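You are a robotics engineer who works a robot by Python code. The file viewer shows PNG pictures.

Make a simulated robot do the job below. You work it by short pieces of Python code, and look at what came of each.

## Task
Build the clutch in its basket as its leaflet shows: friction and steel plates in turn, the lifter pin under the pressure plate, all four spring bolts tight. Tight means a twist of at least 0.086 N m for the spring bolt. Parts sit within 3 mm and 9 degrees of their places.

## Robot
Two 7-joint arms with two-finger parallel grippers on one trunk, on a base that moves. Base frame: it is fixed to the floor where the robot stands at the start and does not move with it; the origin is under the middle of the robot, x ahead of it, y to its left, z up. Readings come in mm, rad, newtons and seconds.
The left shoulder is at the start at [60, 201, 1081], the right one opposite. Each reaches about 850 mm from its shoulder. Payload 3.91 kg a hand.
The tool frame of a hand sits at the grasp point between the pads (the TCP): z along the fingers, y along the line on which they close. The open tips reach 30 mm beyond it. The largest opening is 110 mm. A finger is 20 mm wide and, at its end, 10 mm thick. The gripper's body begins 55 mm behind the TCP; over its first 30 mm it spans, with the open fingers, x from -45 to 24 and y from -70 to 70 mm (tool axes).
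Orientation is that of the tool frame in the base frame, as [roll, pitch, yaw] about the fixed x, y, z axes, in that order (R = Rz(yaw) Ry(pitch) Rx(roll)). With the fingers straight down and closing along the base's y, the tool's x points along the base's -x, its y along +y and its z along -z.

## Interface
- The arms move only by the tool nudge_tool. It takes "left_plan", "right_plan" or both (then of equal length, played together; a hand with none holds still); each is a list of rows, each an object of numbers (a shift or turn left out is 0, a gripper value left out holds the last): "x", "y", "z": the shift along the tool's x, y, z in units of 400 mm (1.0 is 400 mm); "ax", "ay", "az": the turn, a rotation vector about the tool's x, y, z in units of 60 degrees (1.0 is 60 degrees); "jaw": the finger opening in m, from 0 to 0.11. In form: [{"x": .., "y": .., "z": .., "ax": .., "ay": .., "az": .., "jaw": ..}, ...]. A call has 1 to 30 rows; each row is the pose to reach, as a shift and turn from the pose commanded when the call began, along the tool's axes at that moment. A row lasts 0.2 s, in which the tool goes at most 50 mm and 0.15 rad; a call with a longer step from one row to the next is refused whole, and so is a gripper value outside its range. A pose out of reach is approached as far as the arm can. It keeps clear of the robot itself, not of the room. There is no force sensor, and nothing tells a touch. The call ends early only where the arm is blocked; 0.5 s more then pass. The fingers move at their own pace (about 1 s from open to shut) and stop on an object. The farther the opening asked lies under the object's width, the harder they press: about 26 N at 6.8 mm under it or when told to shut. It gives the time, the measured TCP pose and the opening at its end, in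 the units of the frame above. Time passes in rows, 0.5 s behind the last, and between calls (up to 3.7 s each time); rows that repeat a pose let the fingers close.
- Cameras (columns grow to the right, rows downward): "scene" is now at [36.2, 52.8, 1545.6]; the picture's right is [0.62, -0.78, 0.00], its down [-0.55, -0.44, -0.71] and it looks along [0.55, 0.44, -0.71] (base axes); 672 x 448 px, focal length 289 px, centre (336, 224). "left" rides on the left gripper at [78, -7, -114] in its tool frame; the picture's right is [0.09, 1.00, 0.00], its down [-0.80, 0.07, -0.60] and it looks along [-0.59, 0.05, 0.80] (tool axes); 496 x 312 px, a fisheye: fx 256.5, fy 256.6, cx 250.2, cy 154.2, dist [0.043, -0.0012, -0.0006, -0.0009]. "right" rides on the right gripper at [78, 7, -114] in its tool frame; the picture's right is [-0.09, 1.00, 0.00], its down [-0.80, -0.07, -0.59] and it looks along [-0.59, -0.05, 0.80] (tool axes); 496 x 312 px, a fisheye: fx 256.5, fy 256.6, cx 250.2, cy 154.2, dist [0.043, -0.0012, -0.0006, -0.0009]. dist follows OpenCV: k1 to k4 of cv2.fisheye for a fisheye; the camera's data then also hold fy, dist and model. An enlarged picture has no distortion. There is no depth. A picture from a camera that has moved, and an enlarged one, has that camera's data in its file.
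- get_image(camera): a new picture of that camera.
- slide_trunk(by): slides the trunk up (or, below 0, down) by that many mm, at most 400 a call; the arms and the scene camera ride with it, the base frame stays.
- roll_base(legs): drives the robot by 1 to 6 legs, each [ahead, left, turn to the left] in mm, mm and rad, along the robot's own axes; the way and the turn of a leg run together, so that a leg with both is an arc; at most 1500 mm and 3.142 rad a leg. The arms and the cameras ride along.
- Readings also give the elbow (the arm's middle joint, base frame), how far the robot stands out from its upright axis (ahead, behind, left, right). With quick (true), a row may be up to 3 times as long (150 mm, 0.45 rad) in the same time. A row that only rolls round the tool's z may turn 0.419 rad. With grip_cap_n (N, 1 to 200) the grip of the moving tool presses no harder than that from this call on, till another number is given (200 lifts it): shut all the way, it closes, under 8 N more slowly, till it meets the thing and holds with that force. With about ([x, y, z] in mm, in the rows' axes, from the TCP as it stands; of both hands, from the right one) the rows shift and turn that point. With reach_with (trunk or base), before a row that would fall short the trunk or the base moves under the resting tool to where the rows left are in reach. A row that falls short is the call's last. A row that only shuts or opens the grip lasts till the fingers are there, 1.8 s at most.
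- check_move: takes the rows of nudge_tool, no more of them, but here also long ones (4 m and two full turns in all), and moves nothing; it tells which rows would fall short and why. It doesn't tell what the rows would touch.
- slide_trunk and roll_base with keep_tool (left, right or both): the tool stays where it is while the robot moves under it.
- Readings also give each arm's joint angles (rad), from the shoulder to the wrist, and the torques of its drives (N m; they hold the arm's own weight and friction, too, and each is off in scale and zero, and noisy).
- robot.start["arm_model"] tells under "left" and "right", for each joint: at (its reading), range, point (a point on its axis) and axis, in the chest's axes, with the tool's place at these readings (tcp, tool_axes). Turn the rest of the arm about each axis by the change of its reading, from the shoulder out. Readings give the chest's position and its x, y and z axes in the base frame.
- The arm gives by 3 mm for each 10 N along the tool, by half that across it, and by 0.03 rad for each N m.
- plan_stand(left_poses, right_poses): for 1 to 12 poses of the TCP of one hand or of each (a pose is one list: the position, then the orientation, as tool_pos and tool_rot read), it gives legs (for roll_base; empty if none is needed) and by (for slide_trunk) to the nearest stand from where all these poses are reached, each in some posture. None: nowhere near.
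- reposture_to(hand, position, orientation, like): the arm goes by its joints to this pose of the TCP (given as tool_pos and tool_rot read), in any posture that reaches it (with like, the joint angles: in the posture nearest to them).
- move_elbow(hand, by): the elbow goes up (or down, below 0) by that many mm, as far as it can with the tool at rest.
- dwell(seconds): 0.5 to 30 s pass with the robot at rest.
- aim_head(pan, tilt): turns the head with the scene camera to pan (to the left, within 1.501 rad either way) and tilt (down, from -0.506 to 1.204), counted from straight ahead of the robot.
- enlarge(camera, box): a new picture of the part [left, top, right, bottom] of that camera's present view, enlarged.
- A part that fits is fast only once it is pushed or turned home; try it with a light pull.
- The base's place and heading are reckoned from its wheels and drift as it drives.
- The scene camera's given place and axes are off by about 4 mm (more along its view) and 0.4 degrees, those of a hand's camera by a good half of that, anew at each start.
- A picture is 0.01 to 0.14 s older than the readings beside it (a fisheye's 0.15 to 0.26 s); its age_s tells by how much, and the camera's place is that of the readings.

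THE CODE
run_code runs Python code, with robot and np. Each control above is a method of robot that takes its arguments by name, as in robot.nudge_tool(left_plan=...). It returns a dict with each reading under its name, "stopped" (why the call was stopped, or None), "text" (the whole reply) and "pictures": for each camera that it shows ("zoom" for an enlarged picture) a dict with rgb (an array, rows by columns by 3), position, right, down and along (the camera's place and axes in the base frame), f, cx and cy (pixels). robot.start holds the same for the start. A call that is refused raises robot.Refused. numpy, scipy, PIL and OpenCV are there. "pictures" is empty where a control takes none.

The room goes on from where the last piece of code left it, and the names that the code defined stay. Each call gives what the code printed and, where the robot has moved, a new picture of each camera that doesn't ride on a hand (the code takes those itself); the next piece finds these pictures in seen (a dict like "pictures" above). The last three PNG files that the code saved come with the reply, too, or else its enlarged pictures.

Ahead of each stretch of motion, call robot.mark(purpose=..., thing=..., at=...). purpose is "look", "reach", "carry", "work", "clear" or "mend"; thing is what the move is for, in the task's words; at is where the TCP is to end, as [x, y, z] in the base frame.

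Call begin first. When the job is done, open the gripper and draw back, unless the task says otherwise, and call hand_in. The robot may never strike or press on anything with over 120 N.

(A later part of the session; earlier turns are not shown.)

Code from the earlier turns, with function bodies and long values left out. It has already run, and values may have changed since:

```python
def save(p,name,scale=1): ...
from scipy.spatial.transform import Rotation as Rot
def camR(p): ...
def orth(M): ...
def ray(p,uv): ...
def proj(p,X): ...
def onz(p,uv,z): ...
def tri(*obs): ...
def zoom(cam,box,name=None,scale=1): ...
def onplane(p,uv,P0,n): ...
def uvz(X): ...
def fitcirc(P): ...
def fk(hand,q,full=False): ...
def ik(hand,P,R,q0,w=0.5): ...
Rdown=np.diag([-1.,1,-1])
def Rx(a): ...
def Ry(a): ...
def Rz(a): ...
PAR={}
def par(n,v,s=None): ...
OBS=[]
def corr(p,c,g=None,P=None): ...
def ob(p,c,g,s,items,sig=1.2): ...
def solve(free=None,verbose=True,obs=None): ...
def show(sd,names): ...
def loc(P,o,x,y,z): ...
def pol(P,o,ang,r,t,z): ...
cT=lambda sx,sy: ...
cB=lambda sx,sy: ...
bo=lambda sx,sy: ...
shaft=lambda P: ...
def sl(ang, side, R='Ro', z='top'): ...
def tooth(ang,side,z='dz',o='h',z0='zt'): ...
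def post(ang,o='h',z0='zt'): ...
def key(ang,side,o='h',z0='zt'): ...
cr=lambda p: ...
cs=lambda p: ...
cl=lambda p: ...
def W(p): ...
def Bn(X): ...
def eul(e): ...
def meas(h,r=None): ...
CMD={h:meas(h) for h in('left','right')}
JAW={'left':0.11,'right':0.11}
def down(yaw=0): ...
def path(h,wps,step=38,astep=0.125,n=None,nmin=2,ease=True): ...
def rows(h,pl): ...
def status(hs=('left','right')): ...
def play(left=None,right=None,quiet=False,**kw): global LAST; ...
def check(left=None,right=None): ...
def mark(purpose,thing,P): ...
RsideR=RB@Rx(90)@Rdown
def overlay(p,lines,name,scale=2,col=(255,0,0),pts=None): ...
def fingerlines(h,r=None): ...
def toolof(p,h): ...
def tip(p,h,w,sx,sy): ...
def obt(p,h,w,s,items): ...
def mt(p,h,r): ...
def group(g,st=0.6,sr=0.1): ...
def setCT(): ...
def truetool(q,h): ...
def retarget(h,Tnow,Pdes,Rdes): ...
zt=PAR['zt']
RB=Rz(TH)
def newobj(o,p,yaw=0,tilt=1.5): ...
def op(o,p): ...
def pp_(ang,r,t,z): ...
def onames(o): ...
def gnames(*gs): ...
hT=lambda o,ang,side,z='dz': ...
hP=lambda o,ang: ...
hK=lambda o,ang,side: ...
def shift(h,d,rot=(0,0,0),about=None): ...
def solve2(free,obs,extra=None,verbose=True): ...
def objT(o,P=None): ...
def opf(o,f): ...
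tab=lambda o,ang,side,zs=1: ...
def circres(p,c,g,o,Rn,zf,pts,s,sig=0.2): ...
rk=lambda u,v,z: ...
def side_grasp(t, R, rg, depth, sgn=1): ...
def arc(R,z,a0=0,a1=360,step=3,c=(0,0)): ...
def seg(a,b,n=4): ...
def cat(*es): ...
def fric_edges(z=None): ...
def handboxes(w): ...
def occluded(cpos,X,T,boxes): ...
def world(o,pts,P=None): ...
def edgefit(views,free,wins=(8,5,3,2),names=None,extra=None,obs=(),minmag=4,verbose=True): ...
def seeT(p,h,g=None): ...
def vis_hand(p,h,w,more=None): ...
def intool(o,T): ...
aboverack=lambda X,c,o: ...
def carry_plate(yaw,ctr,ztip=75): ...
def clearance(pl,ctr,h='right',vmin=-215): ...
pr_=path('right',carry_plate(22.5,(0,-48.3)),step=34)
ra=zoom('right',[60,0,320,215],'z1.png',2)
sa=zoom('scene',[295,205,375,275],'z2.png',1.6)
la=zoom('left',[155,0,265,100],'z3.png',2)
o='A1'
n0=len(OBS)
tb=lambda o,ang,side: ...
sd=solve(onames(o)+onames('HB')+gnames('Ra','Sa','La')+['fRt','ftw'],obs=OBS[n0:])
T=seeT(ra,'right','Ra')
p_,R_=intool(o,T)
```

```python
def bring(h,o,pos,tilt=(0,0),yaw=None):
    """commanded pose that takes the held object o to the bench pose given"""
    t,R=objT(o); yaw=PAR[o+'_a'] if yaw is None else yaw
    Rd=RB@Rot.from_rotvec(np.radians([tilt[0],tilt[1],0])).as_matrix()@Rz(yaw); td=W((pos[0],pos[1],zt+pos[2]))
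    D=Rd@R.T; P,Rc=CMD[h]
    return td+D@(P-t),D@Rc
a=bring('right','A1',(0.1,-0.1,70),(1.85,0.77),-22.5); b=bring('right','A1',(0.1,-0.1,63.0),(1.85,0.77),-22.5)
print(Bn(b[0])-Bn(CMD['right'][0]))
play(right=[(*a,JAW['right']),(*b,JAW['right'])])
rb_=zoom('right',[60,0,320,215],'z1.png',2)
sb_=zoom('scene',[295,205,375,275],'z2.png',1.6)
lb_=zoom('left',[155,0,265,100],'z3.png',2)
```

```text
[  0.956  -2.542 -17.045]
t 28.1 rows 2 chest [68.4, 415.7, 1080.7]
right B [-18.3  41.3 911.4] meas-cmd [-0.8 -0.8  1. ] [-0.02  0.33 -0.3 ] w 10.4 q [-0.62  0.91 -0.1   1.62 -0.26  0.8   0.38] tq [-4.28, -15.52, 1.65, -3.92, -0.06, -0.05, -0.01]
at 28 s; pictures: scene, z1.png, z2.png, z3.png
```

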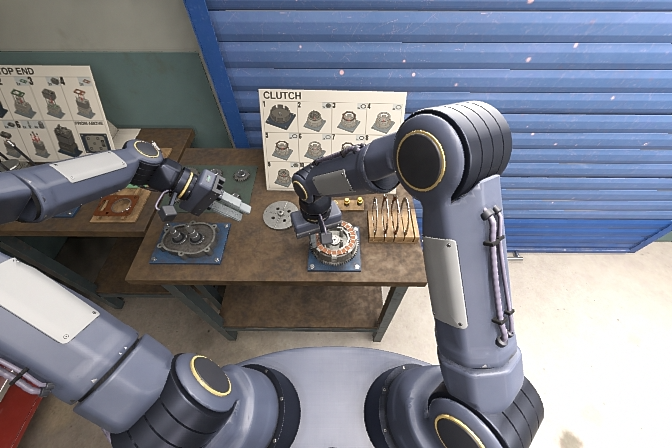

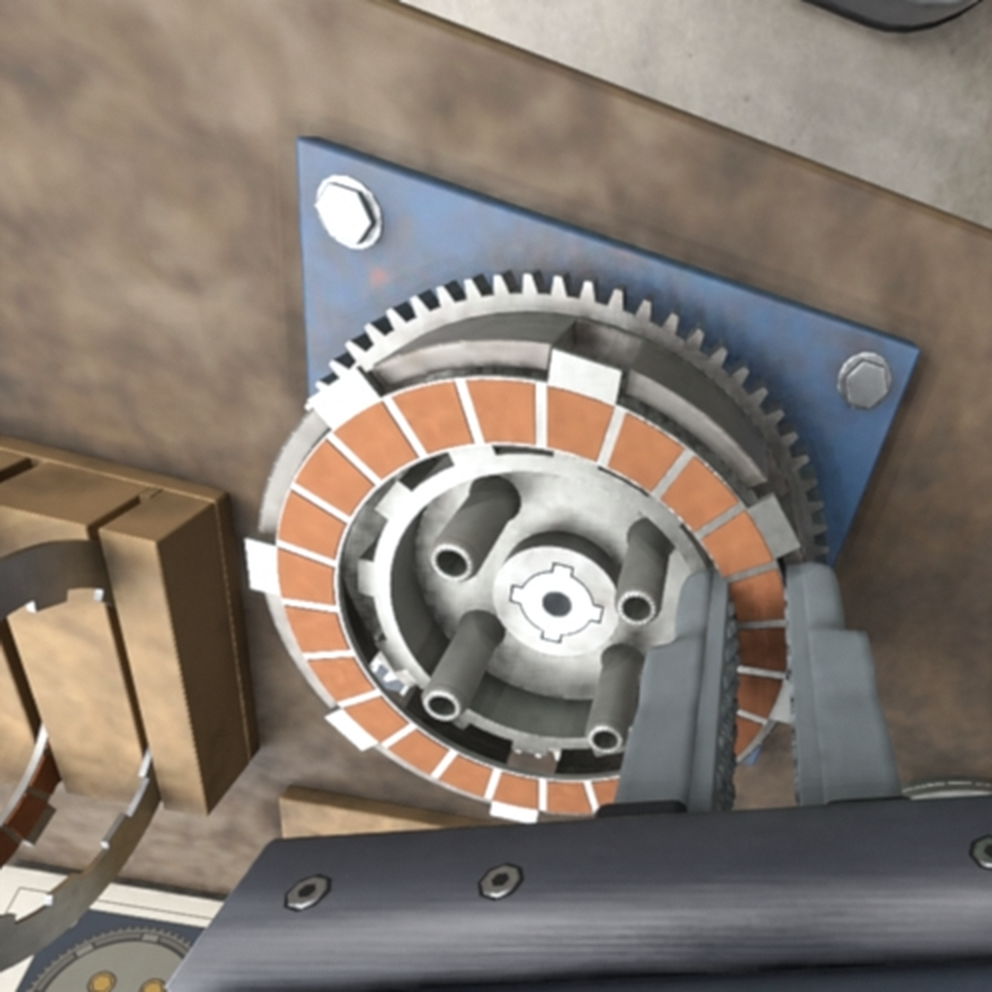

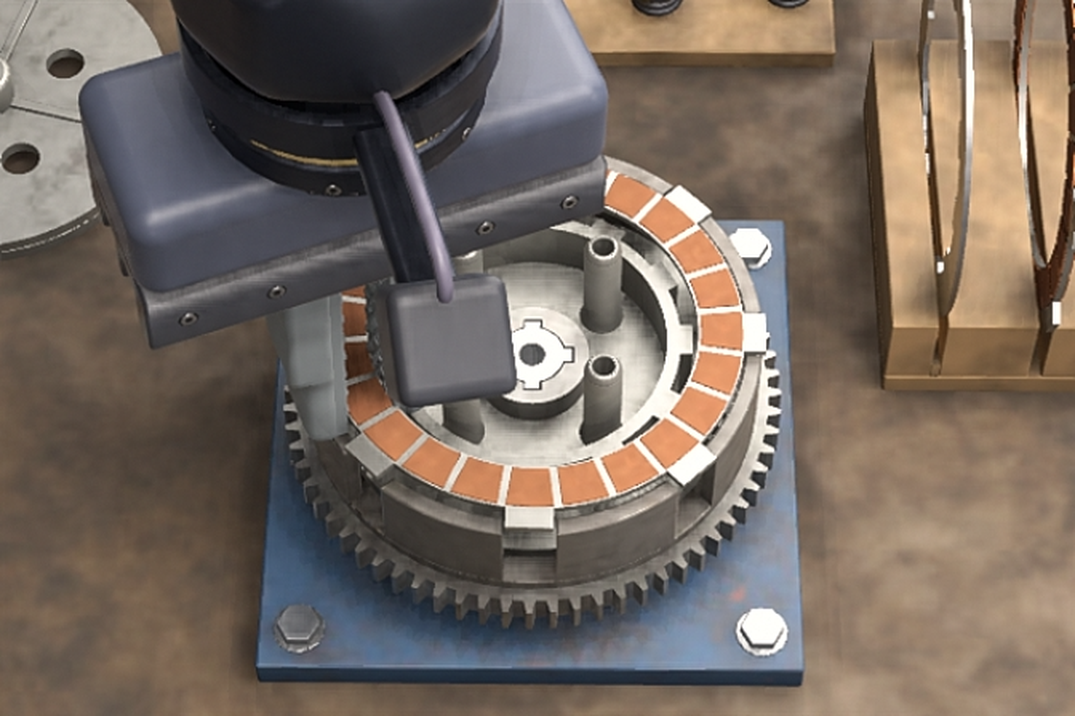

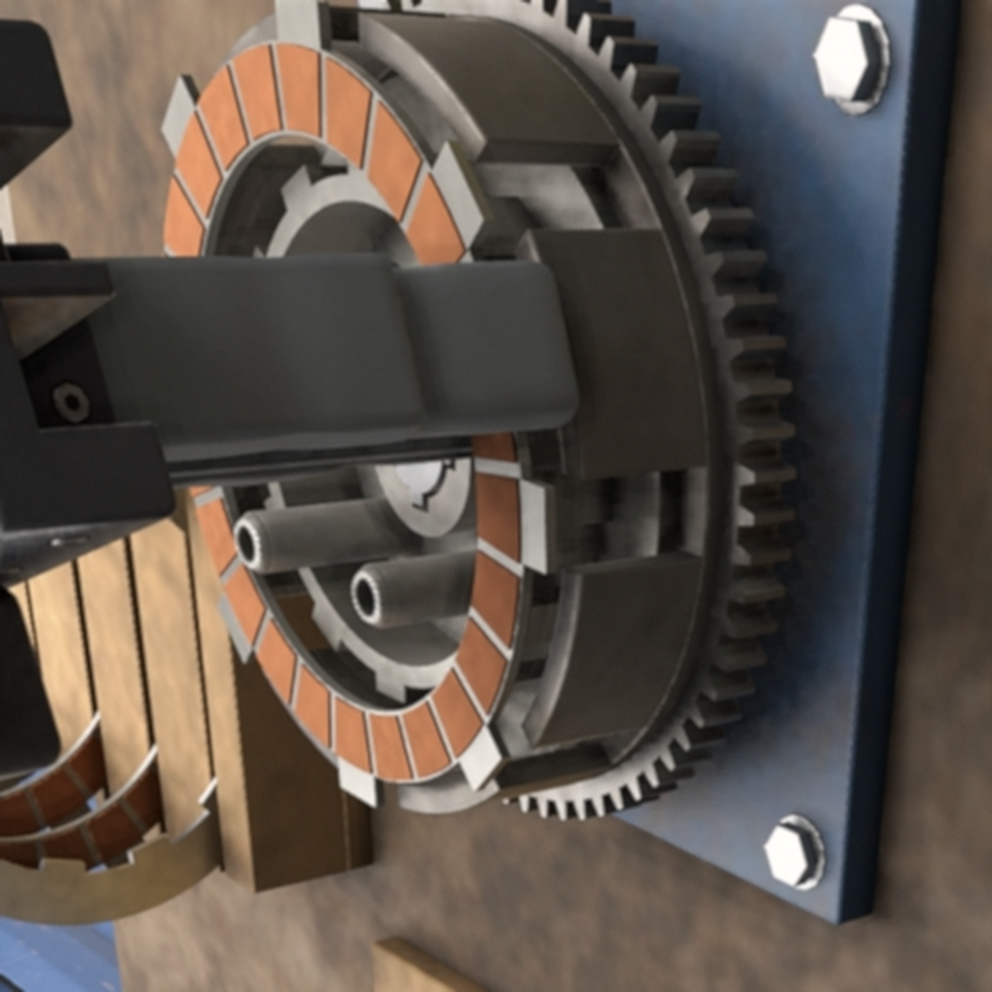

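```python
def sbask(): return [(cT(-1,1),(257,666)),(cT(-1,-1),(803,670)),(cB(-1,1),(258,681)),(cB(-1,-1),(802,685)),(cT(1,-1),(783,221)),(bo(-1,1),(298,623)),(bo(-1,-1),(762,627)),(shaft,(532,354)),(hP('HB',225),(603,365)),(hP('HB',315),(602,246)),(sl(180,-1),(501,532)),(sl(180,1),(556,533)),(sl(225,-1),(677,492))]
def lbask(): return [(cT(1,1),(837,924)),(cB(1,1),(872,914)),(bo(-1,1),(838,61)),(bo(1,1),(785,855)),(sl(135,1),(485,148)),(sl(135,-1),(531,231)),(sl(90,1),(581,479)),(sl(90,1,'Ri'),(563,476)),(sl(90,-1),(581,567)),(sl(90,-1,'Ri'),(563,571)),(sl(45,1),(538,747)),(hP('HB',315),(246,543)),(hP('HB',45),(367,597))]
o='A2'; newobj(o,(0,0,63),-22.5,3); n0=len(OBS)
for g in('Rb','Sb','Lb'): group(g,1.5,0.12)
ob(rb_,'right','Rb',2,[(cT(-1,-1),(297,139)),(cT(-1,1),(920,351)),(bo(-1,-1),(343,210)),(bo(-1,1),(866,383)),(shaft,(556,604)),(hP('HB',225),(451,561)),(hP('HB',135),(637,606)),(hP('HB',315),(441,703)),(hP('HB',45),(604,738)),
 (tb(o,180,1),(553,349)),(tb(o,180,-1),(621,370)),(tb(o,225,1),(307,399)),(tb(o,225,-1),(353,368)),(tb(o,270,-1),(246,538)),(tb(o,270,1),(249,590)),(tb(o,315,-1),(326,719)),(tb(o,315,1),(361,751)),(tb(o,0,-1),(491,814)),(tb(o,0,1),(535,823)),(tb(o,135,1),(770,493)),(tb(o,135,-1),(799,546))])
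ob(sb_,'scene','Sb',1.6,sbask()+[(tb(o,180,-1),(503,526)),(tb(o,180,1),(554,528)),(tb(o,225,-1),(682,482)),(tb(o,225,1),(717,455)),(tb(o,270,-1),(768,352)),(tb(o,270,1),(765,313)),(tb(o,315,-1),(712,211)),(tb(o,315,1),(678,185)),(tb(o,135,-1),(347,448)),(tb(o,135,1),(378,478))])
ob(lb_,'left','Lb',2,lbask()+[(tb(o,135,1),(450,141)),(tb(o,135,-1),(484,220)),(tb(o,90,1),(546,485)),(tb(o,90,-1),(547,574)),(tb(o,45,1),(501,755)),(tb(o,45,-1),(476,792)),(tb(o,0,1),(376,807)),(tb(o,0,-1),(339,785)),(tb(o,225,-1),(181,75)),(tb(o,225,1),(162,130)),(tb(o,315,-1),(219,602)),(tb(o,315,1),(248,661))])
sd=solve(onames(o)+gnames('Rb','Sb','Lb'),obs=OBS[n0:]); show(sd,onames(o))
T=seeT(rb_,'right','Rb'); p_,R_=intool(o,T); print('in tool',p_,'tool',Bn(T[0]),'tip z',(T[0]+T[1]@[0,7,30])[2]-zt)
```

```text
Rb 21 rms 1.24 max 3.6 at 2
Sb 23 rms 1.03 max 2.0 at 21
Lb 25 rms 1.79 max 7.8 at 8
A2_x=-0.78±0.09, A2_y=-0.30±0.10, A2_z=63.25±0.14, A2_rx=1.53±0.12, A2_ry=1.09±0.11, A2_a=-22.81±0.07
in tool [ -0.611 -48.537  26.425] tool [-19.532  43.697 913.341] tip z 61.13715802256729
at 28 s; pictures: none, as the robot has not moved
```

```python
b=bring('right','A2',(0.15,-0.1,62.0),(1.85,0.77),-22.5)
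play(right=[(*b,JAW['right'])])
rb_=zoom('right',[60,0,320,215],'z1.png',2)
sb_=zoom('scene',[295,205,375,275],'z2.png',1.6)
lb_=zoom('left',[155,0,265,100],'z3.png',2)
```

```text
t 28.5 rows 1 chest [68.3, 415.7, 1080.8]
right B [-18.3  41.2 911. ] meas-cmd [-1.4 -0.9  1.8] [ 0.15  0.37 -0.14] w 10.4 q [-0.62  0.9  -0.1   1.63 -0.27  0.79  0.38] tq [-4.28, -15.01, 1.89, -4.27, -0.15, -0.09, 0.03]
at 28 s; pictures: scene, z1.png, z2.png, z3.png
```

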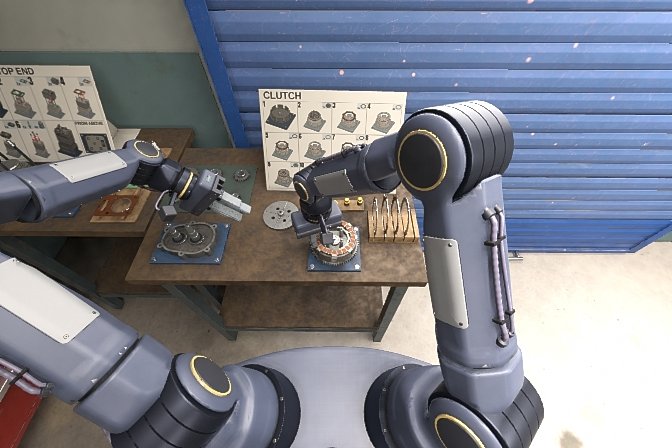

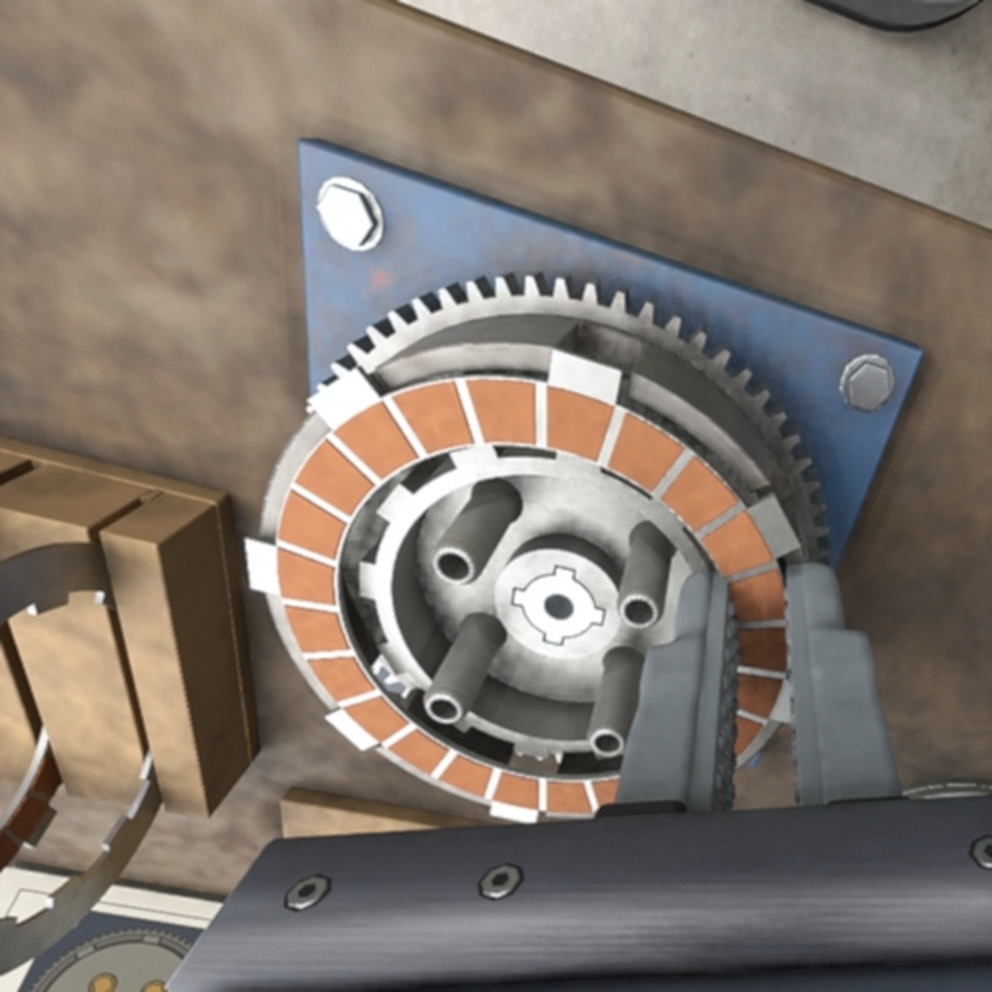

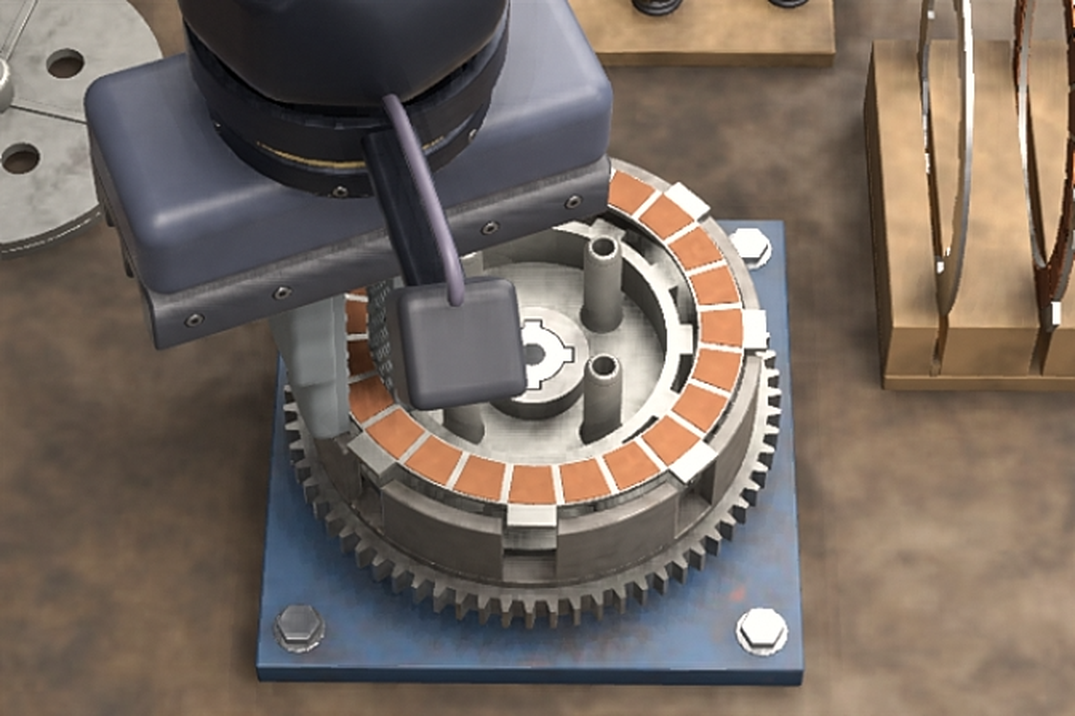

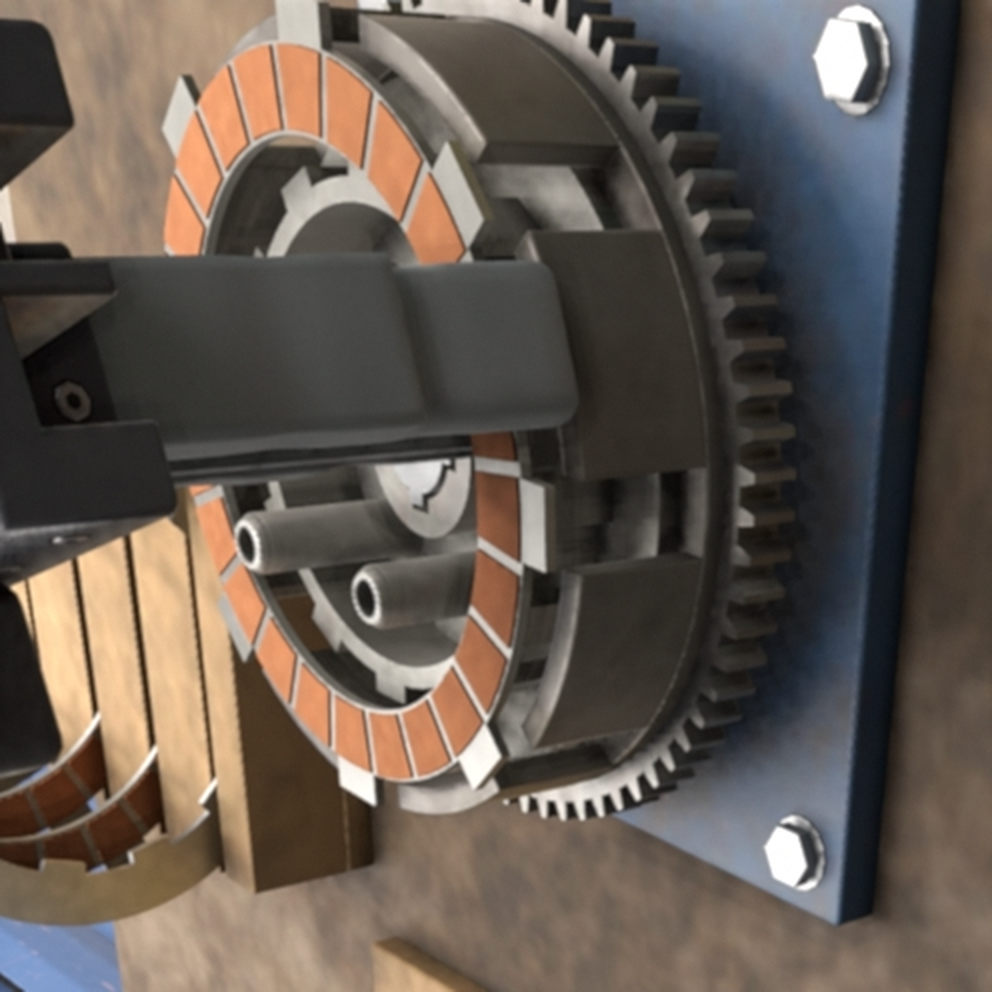

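```python
o='A3'; newobj(o,(0,0,63),-22.5,3); n0=len(OBS)
for g in('Rc','Sc','Lc'): group(g,1.5,0.12)
ob(rb_,'right','Rc',2,[(cT(-1,-1),(299,141)),(cT(-1,1),(923,353)),(bo(-1,-1),(345,212)),(bo(-1,1),(868,385)),(shaft,(559,606)),(hP('HB',225),(454,564)),(hP('HB',135),(639,609)),(hP('HB',315),(443,707)),(hP('HB',45),(606,741)),
 (tb(o,180,1),(553,349)),(tb(o,180,-1),(621,370)),(tb(o,225,1),(307,399)),(tb(o,225,-1),(353,368)),(tb(o,270,-1),(246,538)),(tb(o,270,1),(249,590)),(tb(o,315,-1),(326,719)),(tb(o,315,1),(361,751)),(tb(o,0,-1),(491,814)),(tb(o,0,1),(535,823)),(tb(o,135,1),(770,493)),(tb(o,135,-1),(799,546))])
ob(sb_,'scene','Sc',1.6,sbask()+[(tb(o,180,-1),(506,524)),(tb(o,180,1),(556,526)),(tb(o,225,-1),(684,480)),(tb(o,225,1),(719,452)),(tb(o,270,-1),(769,349)),(tb(o,270,1),(766,310)),(tb(o,315,-1),(712,209)),(tb(o,315,1),(678,182)),(tb(o,135,-1),(348,446)),(tb(o,135,1),(379,477))])
ob(lb_,'left','Lc',2,lbask()+[(tb(o,135,1),(450,141)),(tb(o,135,-1),(484,220)),(tb(o,90,1),(546,485)),(tb(o,90,-1),(547,574)),(tb(o,45,1),(501,755)),(tb(o,45,-1),(476,792)),(tb(o,0,1),(376,807)),(tb(o,0,-1),(339,785)),(tb(o,225,-1),(181,75)),(tb(o,225,1),(162,130)),(tb(o,315,-1),(219,602)),(tb(o,315,1),(248,661))])
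sd=solve(onames(o)+gnames('Rc','Sc','Lc'),obs=OBS[n0:]); show(sd,onames(o))
def tabgaps(o):
    t,R=objT(o); out=[]
    for k in range(8):
        X=Bn(t+R@np.array(pp_(22.5+45*k,58,0,0))); a=np.degrees(np.arctan2(X[1],X[0])); a0=round(a/45)*45
        out.append((a0%360,round(np.radians(a-a0)*58,2),round(X[2]-zt,1)))
    print(out)
tabgaps(o)
zoom('scene',[318,243,350,268],'z1.png',1.6); zoom('left',[195,40,245,90],'z2.png',2);
```

```text
Rc 21 rms 1.1 max 3.6 at 0
Sc 23 rms 0.81 max 2.2 at 15
Lc 25 rms 1.85 max 8.1 at 8
A3_x=-0.65±0.09, A3_y=-0.76±0.10, A3_z=62.98±0.13, A3_rx=1.49±0.12, A3_ry=1.03±0.11, A3_a=-22.65±0.07
[(0, np.float64(-0.91), np.float64(61.9)), (45, np.float64(-0.24), np.float64(63.3)), (90, np.float64(0.49), np.float64(64.5)), (135, np.float64(0.85), np.float64(64.8)), (180, np.float64(0.61), np.float64(64.0)), (225, np.float64(-0.08), np.float64(62.7)), (270, np.float64(-0.8), np.float64(61.5)), (315, np.float64(-1.14), np.float64(61.2))]
at 28 s; pictures: z1.png, z2.png
```

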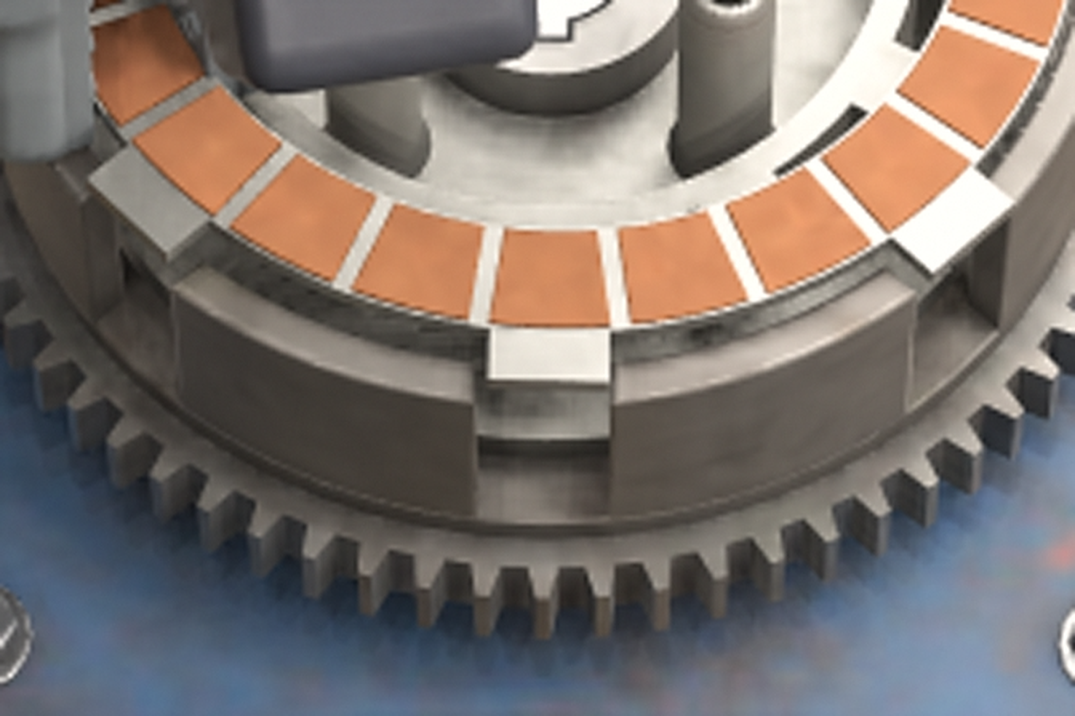

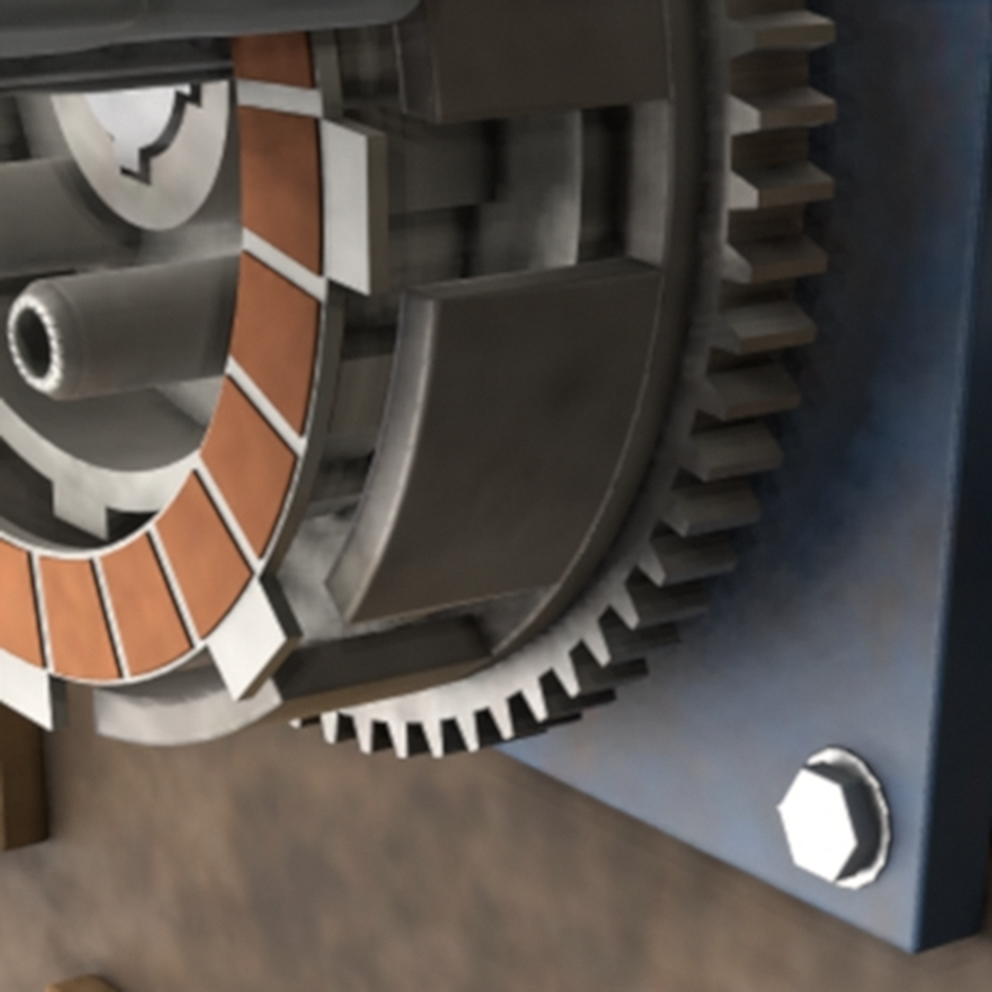

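```python
play(right=[(*shift('right',(0.15,0.3,1.7)),JAW['right'])])
rb_=zoom('right',[60,0,320,215],'z1.png',2)
sb_=zoom('scene',[295,205,375,275],'z2.png',1.6)
lb_=zoom('left',[155,0,265,100],'z3.png',2)
```

```text
t 29.0 rows 1 chest [68.4, 415.6, 1080.7]
right B [-17.5  41.7 912.5] meas-cmd [-0.7 -0.7  1.6] [ 0.15  0.37 -0.14] w 10.4 q [-0.62  0.9  -0.1   1.63 -0.27  0.79  0.38] tq [-4.79, -15.2, 2.15, -4.41, 0.04, 0.08, -0.03]
at 29 s; pictures: scene, z1.png, z2.png, z3.png
```

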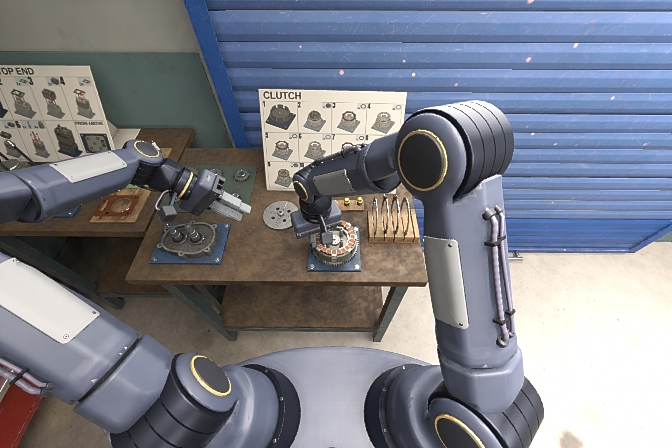

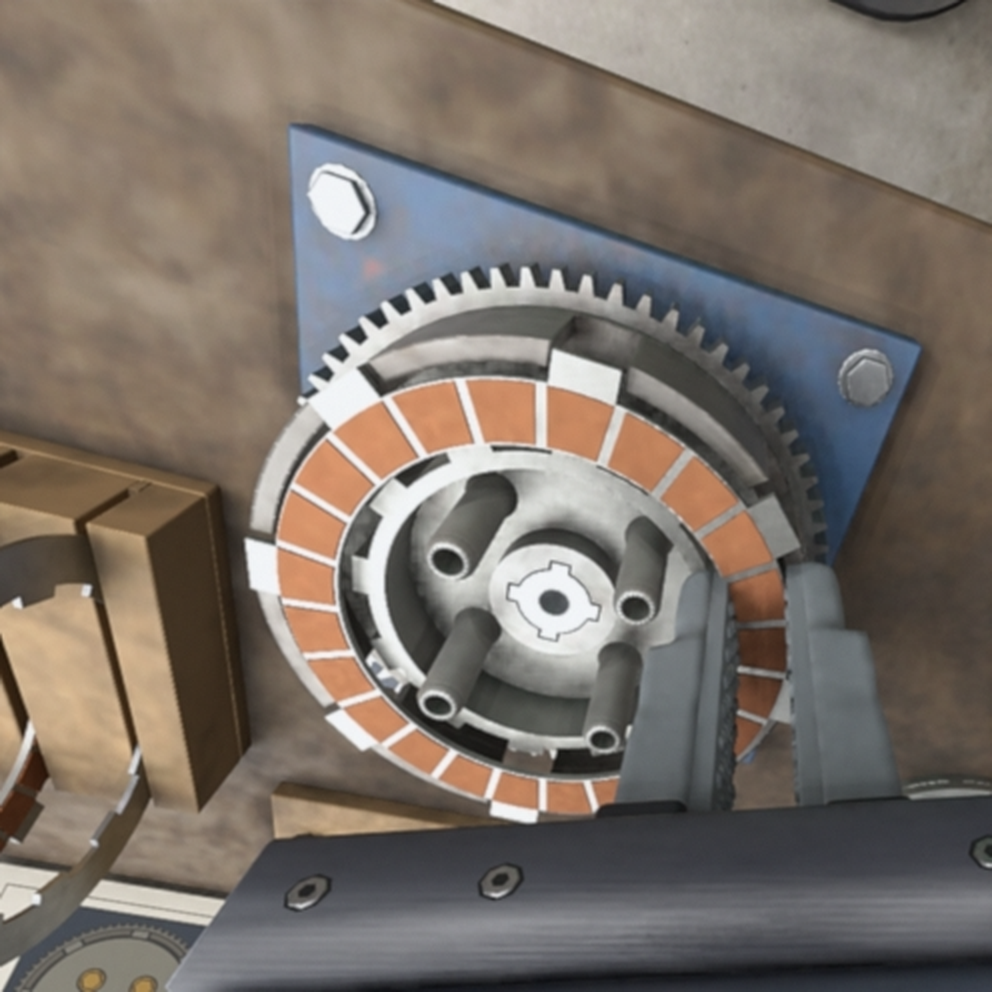

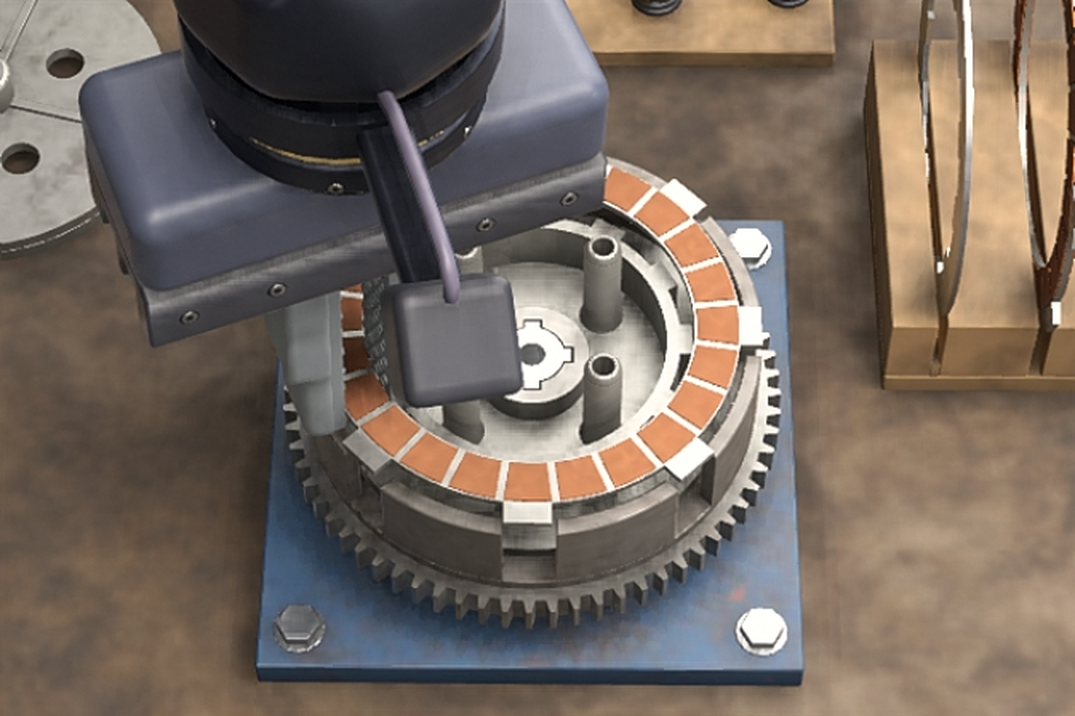

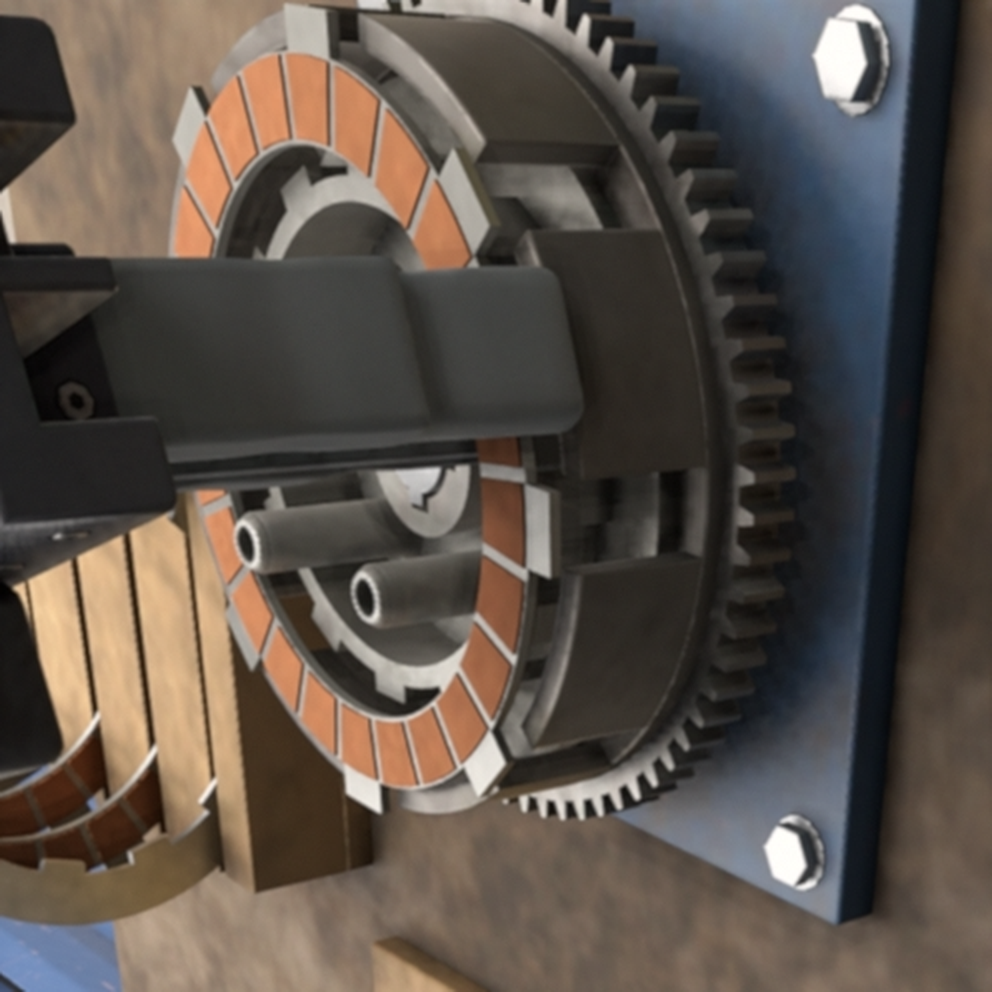

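```python
o='A4'; newobj(o,(0,0,63),-22.5,3); n0=len(OBS)
for g in('Rd','Sd','Ld'): group(g,1.5,0.12)
ob(rb_,'right','Rd',2,[(cT(-1,-1),(289,126)),(cT(-1,1),(922,346)),(bo(-1,-1),(336,199)),(bo(-1,1),(867,379)),(shaft,(554,602)),(hP('HB',225),(447,559)),(hP('HB',135),(636,607)),(hP('HB',315),(436,702)),(hP('HB',45),(603,738)),
 (tb(o,180,1),(553,349)),(tb(o,180,-1),(621,370)),(tb(o,225,1),(307,399)),(tb(o,225,-1),(353,368)),(tb(o,270,-1),(246,538)),(tb(o,270,1),(249,590)),(tb(o,315,-1),(326,719)),(tb(o,315,1),(361,751)),(tb(o,0,-1),(491,814)),(tb(o,0,1),(535,823)),(tb(o,135,1),(770,493)),(tb(o,135,-1),(799,546))])
ob(sb_,'scene','Sd',1.6,sbask()+[(tb(o,180,-1),(502,521)),(tb(o,180,1),(552,522)),(tb(o,225,-1),(679,479)),(tb(o,225,1),(714,451)),(tb(o,270,-1),(763,346)),(tb(o,270,1),(760,307)),(tb(o,315,-1),(707,205)),(tb(o,315,1),(673,179)),(tb(o,135,-1),(343,442)),(tb(o,135,1),(375,472))])
ob(lb_,'left','Ld',2,lbask()+[(tb(o,135,1),(456,148)),(tb(o,135,-1),(489,226)),(tb(o,90,1),(551,490)),(tb(o,90,-1),(551,578)),(tb(o,45,1),(506,760)),(tb(o,45,-1),(482,797)),(tb(o,0,1),(383,813)),(tb(o,0,-1),(346,791)),(tb(o,225,-1),(191,86)),(tb(o,225,1),(172,141)),(tb(o,315,-1),(226,611)),(tb(o,315,1),(255,669))])
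sd=solve(onames(o)+gnames('Rd','Sd','Ld'),obs=OBS[n0:]); show(sd,onames(o))
def tabgaps(o):
    t,R=objT(o); out=[]
    for k in range(8):
        X=Bn(t+R@np.array(pp_(22.5+45*k,58,0,0))); a=np.degrees(np.arctan2(X[1],X[0])); a0=round(a/45)*45
        out.append(f'{a0%360}: {np.radians(a-a0)*58:.2f} z{X[2]-zt:.1f}')
    print(out)
tabgaps(o)
T=seeT(rb_,'right','Rd'); p_,R_=intool(o,T); print('in tool',p_,'tool',Bn(T[0]),'tip z',(T[0]+T[1]@[0,7,30])[2]-zt)
```

```text
Rd 21 rms 1.11 max 3.2 at 2
Sd 23 rms 0.71 max 1.6 at 12
Ld 25 rms 1.73 max 7.3 at 8
A4_x=0.31±0.09, A4_y=0.48±0.10, A4_z=62.63±0.13, A4_rx=1.92±0.12, A4_ry=0.90±0.11, A4_a=-22.37±0.07
['0: 0.63 z61.7', '45: 0.24 z63.4', '90: -0.19 z64.6', '135: -0.41 z64.6', '180: -0.33 z63.5', '225: 0.00 z61.9', '270: 0.44 z60.7', '315: 0.71 z60.6']
in tool [ -0.544 -48.283  25.911] tool [-18.83   43.978 912.318] tip z 60.13913449386939
at 29 s; pictures: none, as the robot has not moved
```

```python
mark('clear','first friction plate',CMD['right'][0])
play(right=[(*shift('right',(-0.1,-0.15,0)),0.0165)])
rb_=zoom('right',[60,0,320,215],'z1.png',2)
sb_=zoom('scene',[295,205,375,275],'z2.png',1.6)
lb_=zoom('left',[155,0,265,100],'z3.png',2)
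```

```text
t 29.8 rows 1 chest [68.4, 415.6, 1080.7]
right B [-17.1  41.5 912. ] meas-cmd [-0.2 -0.7  1.1] [ 0.15  0.37 -0.14] w 16.7 q [-0.62  0.91 -0.1   1.62 -0.27  0.79  0.38] tq [-4.27, -14.6, 1.82, -4.27, -0.01, 0.01, -0.02]
at 30 s; pictures: scene, z1.png, z2.png, z3.png
```

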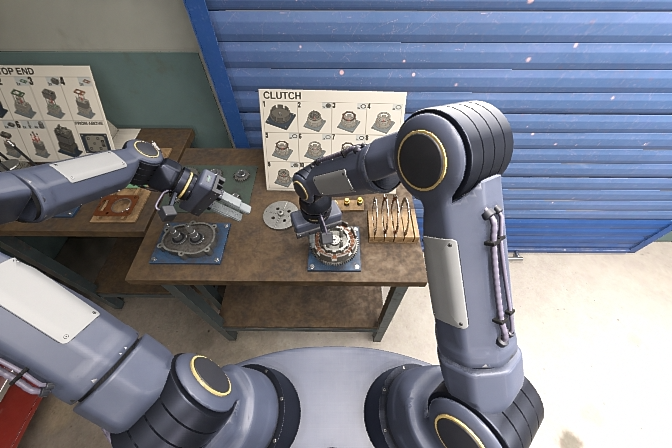

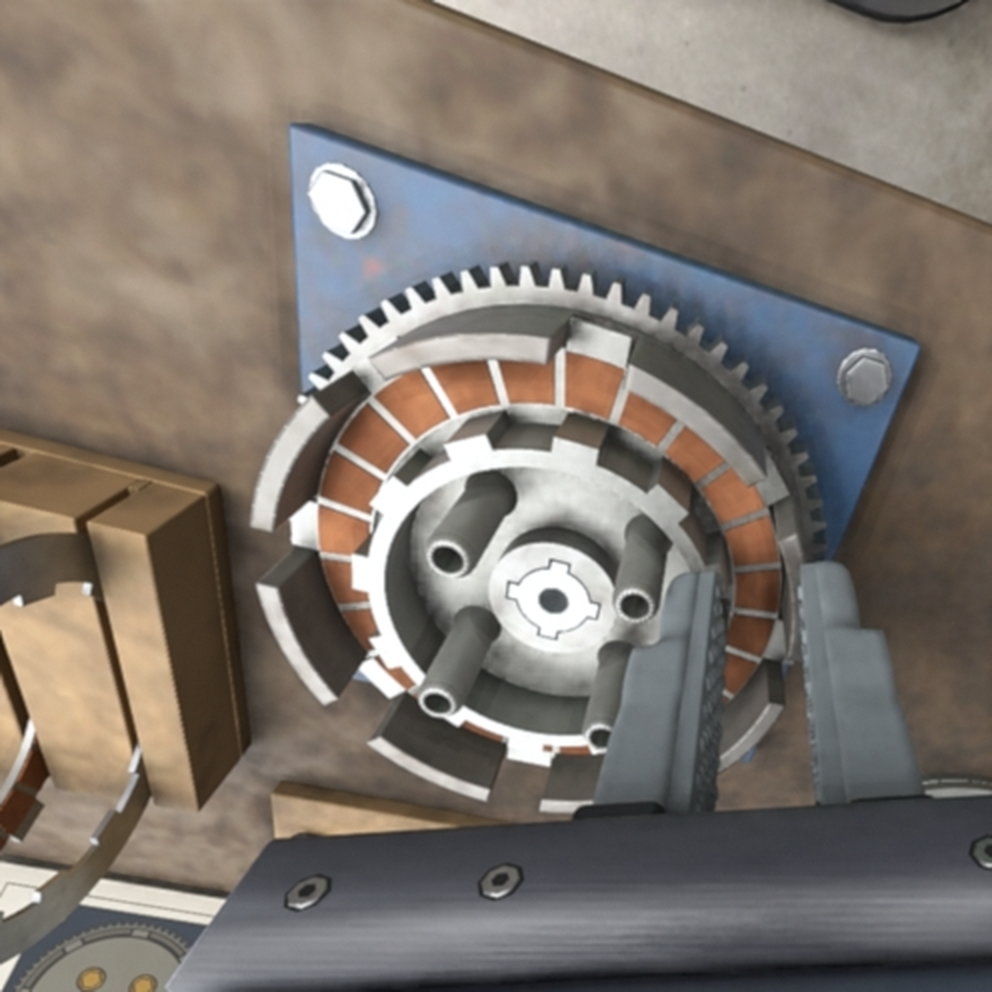

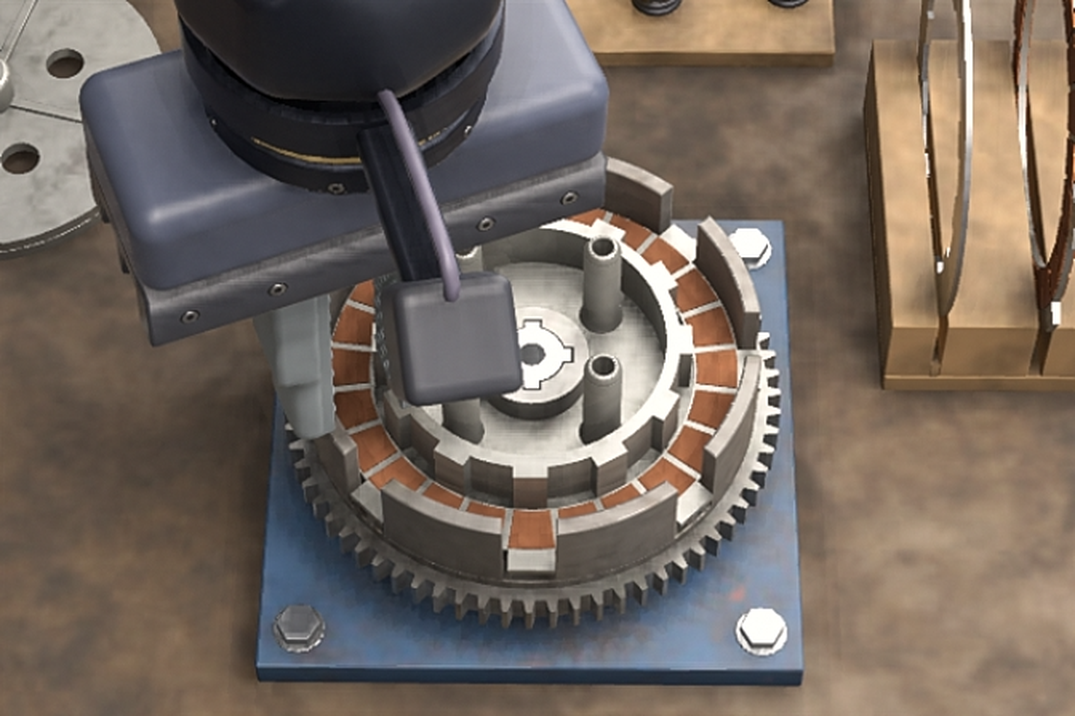

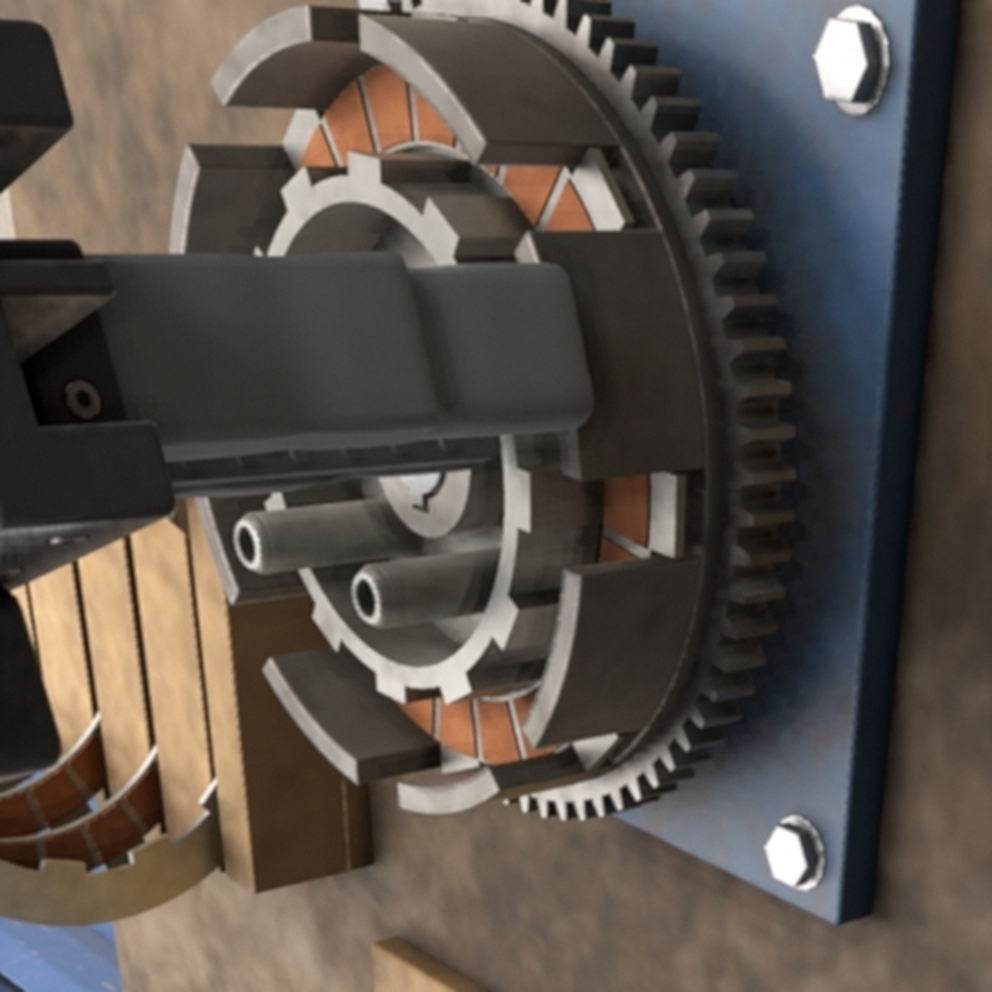

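```python
def back_to_rack(v,z,u=70.5,back=22,jaw=0.032):
    P0,R0=CMD['right']; b=Bn(P0); vt=v-26-back
    return [(P0+[0,0,30],R0,JAW['right']),(W((b[0]+12,b[1]-35,990)),down(14),0.022),(W((40,max(-130,vt+95),1008)),RB@Rz(6)@Rx(28)@Rdown,jaw),(W((u-4,vt+4,985)),RB@Rx(72)@Rdown),(W((u,vt,z)),RsideR)]
RsideR=RB@Rx(90)@Rdown; RsideL=RB@Rx(-90)@Rdown
def handclear(pl,vs):
    pts=np.array([(x,y,z) for x in(-10,10) for y in(-26,0,26) for z in(-50,-25,0,15,30)]+[(x,y,z) for x in(-45,0,24) for y in(-70,-35,0,35,70) for z in(-55,-85,-120)]); m=[]
    for P,R,j in pl:
        X=np.array([Bn(x) for x in P+pts@R.T]); d=1e3
        for v in vs:
            rr=np.hypot(X[:,0]-69.5,X[:,2]-zt-65); d=min(d,np.hypot(np.maximum(rr-60,0),X[:,1]-v).min())
        m.append(round(d))
    return m
pr_=path('right',back_to_rack(-195,931,u=72),step=40,astep=0.135)
print(len(pr_),handclear(pr_,(-111,-139,-167,-195)))
o='A5'; newobj(o,(0,0,42),-22.5,3); n0=len(OBS); group('Re',1.5,0.12); group('Le',1.5,0.12)
ob(rb_,'right','Re',2,[(cT(-1,-1),(289,125)),(cT(-1,1),(921,345)),(shaft,(553,601)),(hP('HB',225),(447,558)),(hP('HB',135),(635,606)),(hP('HB',315),(436,701)),(tb(o,180,1),(571,318)),(tb(o,180,-1),(632,337)),(tb(o,270,-1),(290,511)),(tb(o,135,-1),(789,491))])
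ob(lb_,'left','Le',2,lbask()+[(tb(o,135,1),(589,149)),(tb(o,135,-1),(625,224)),(tb(o,90,1),(677,473)),(tb(o,90,-1),(675,557)),(tb(o,225,-1),(300,110)),(tb(o,225,1),(283,142))][:4])
sd=solve(onames(o)+gnames('Re','Le'),obs=OBS[n0:]); show(sd,onames(o))
```

```text
17 [99, 111, 110, 85, 55, 30, 27, 25, 20, 19, 15, 20, 24, 23, 20, 18, 18]
Re 10 rms 1.18 max 2.5 at 6
Le 17 rms 1.93 max 8.0 at 8
A5_x=0.78±0.18, A5_y=0.93±0.24, A5_z=41.84±0.42, A5_rx=-1.14±0.32, A5_ry=-1.60±0.39, A5_a=-21.17±0.20
at 30 s; pictures: none, as the robot has not moved
```

```python
mark('reach','first steel plate',W((70,-221,930)))
play(right=pr_)
rs=zoom('right',[70,20,310,215],'z1.png',2)
ss=zoom('scene',[385,185,445,245],'z2.png',1.6)
sc_=zoom('scene',[300,215,370,275],'z3.png',1.6)
```

```text
t 34.2 rows 17 chest [69.8, 414.1, 1080.8]
right B [  68.4 -244.   928.9] meas-cmd [-3.6 -1.  -2.1] [ 0.05  0.11 -0.12] w 31.5 q [ 0.7   1.14  0.28  1.16  0.75  1.61 -0.76] tq [-5.43, -18.19, 4.37, -2.36, 0.88, 0.78, 0.0]
at 34 s; pictures: scene, z1.png, z2.png, z3.png
```

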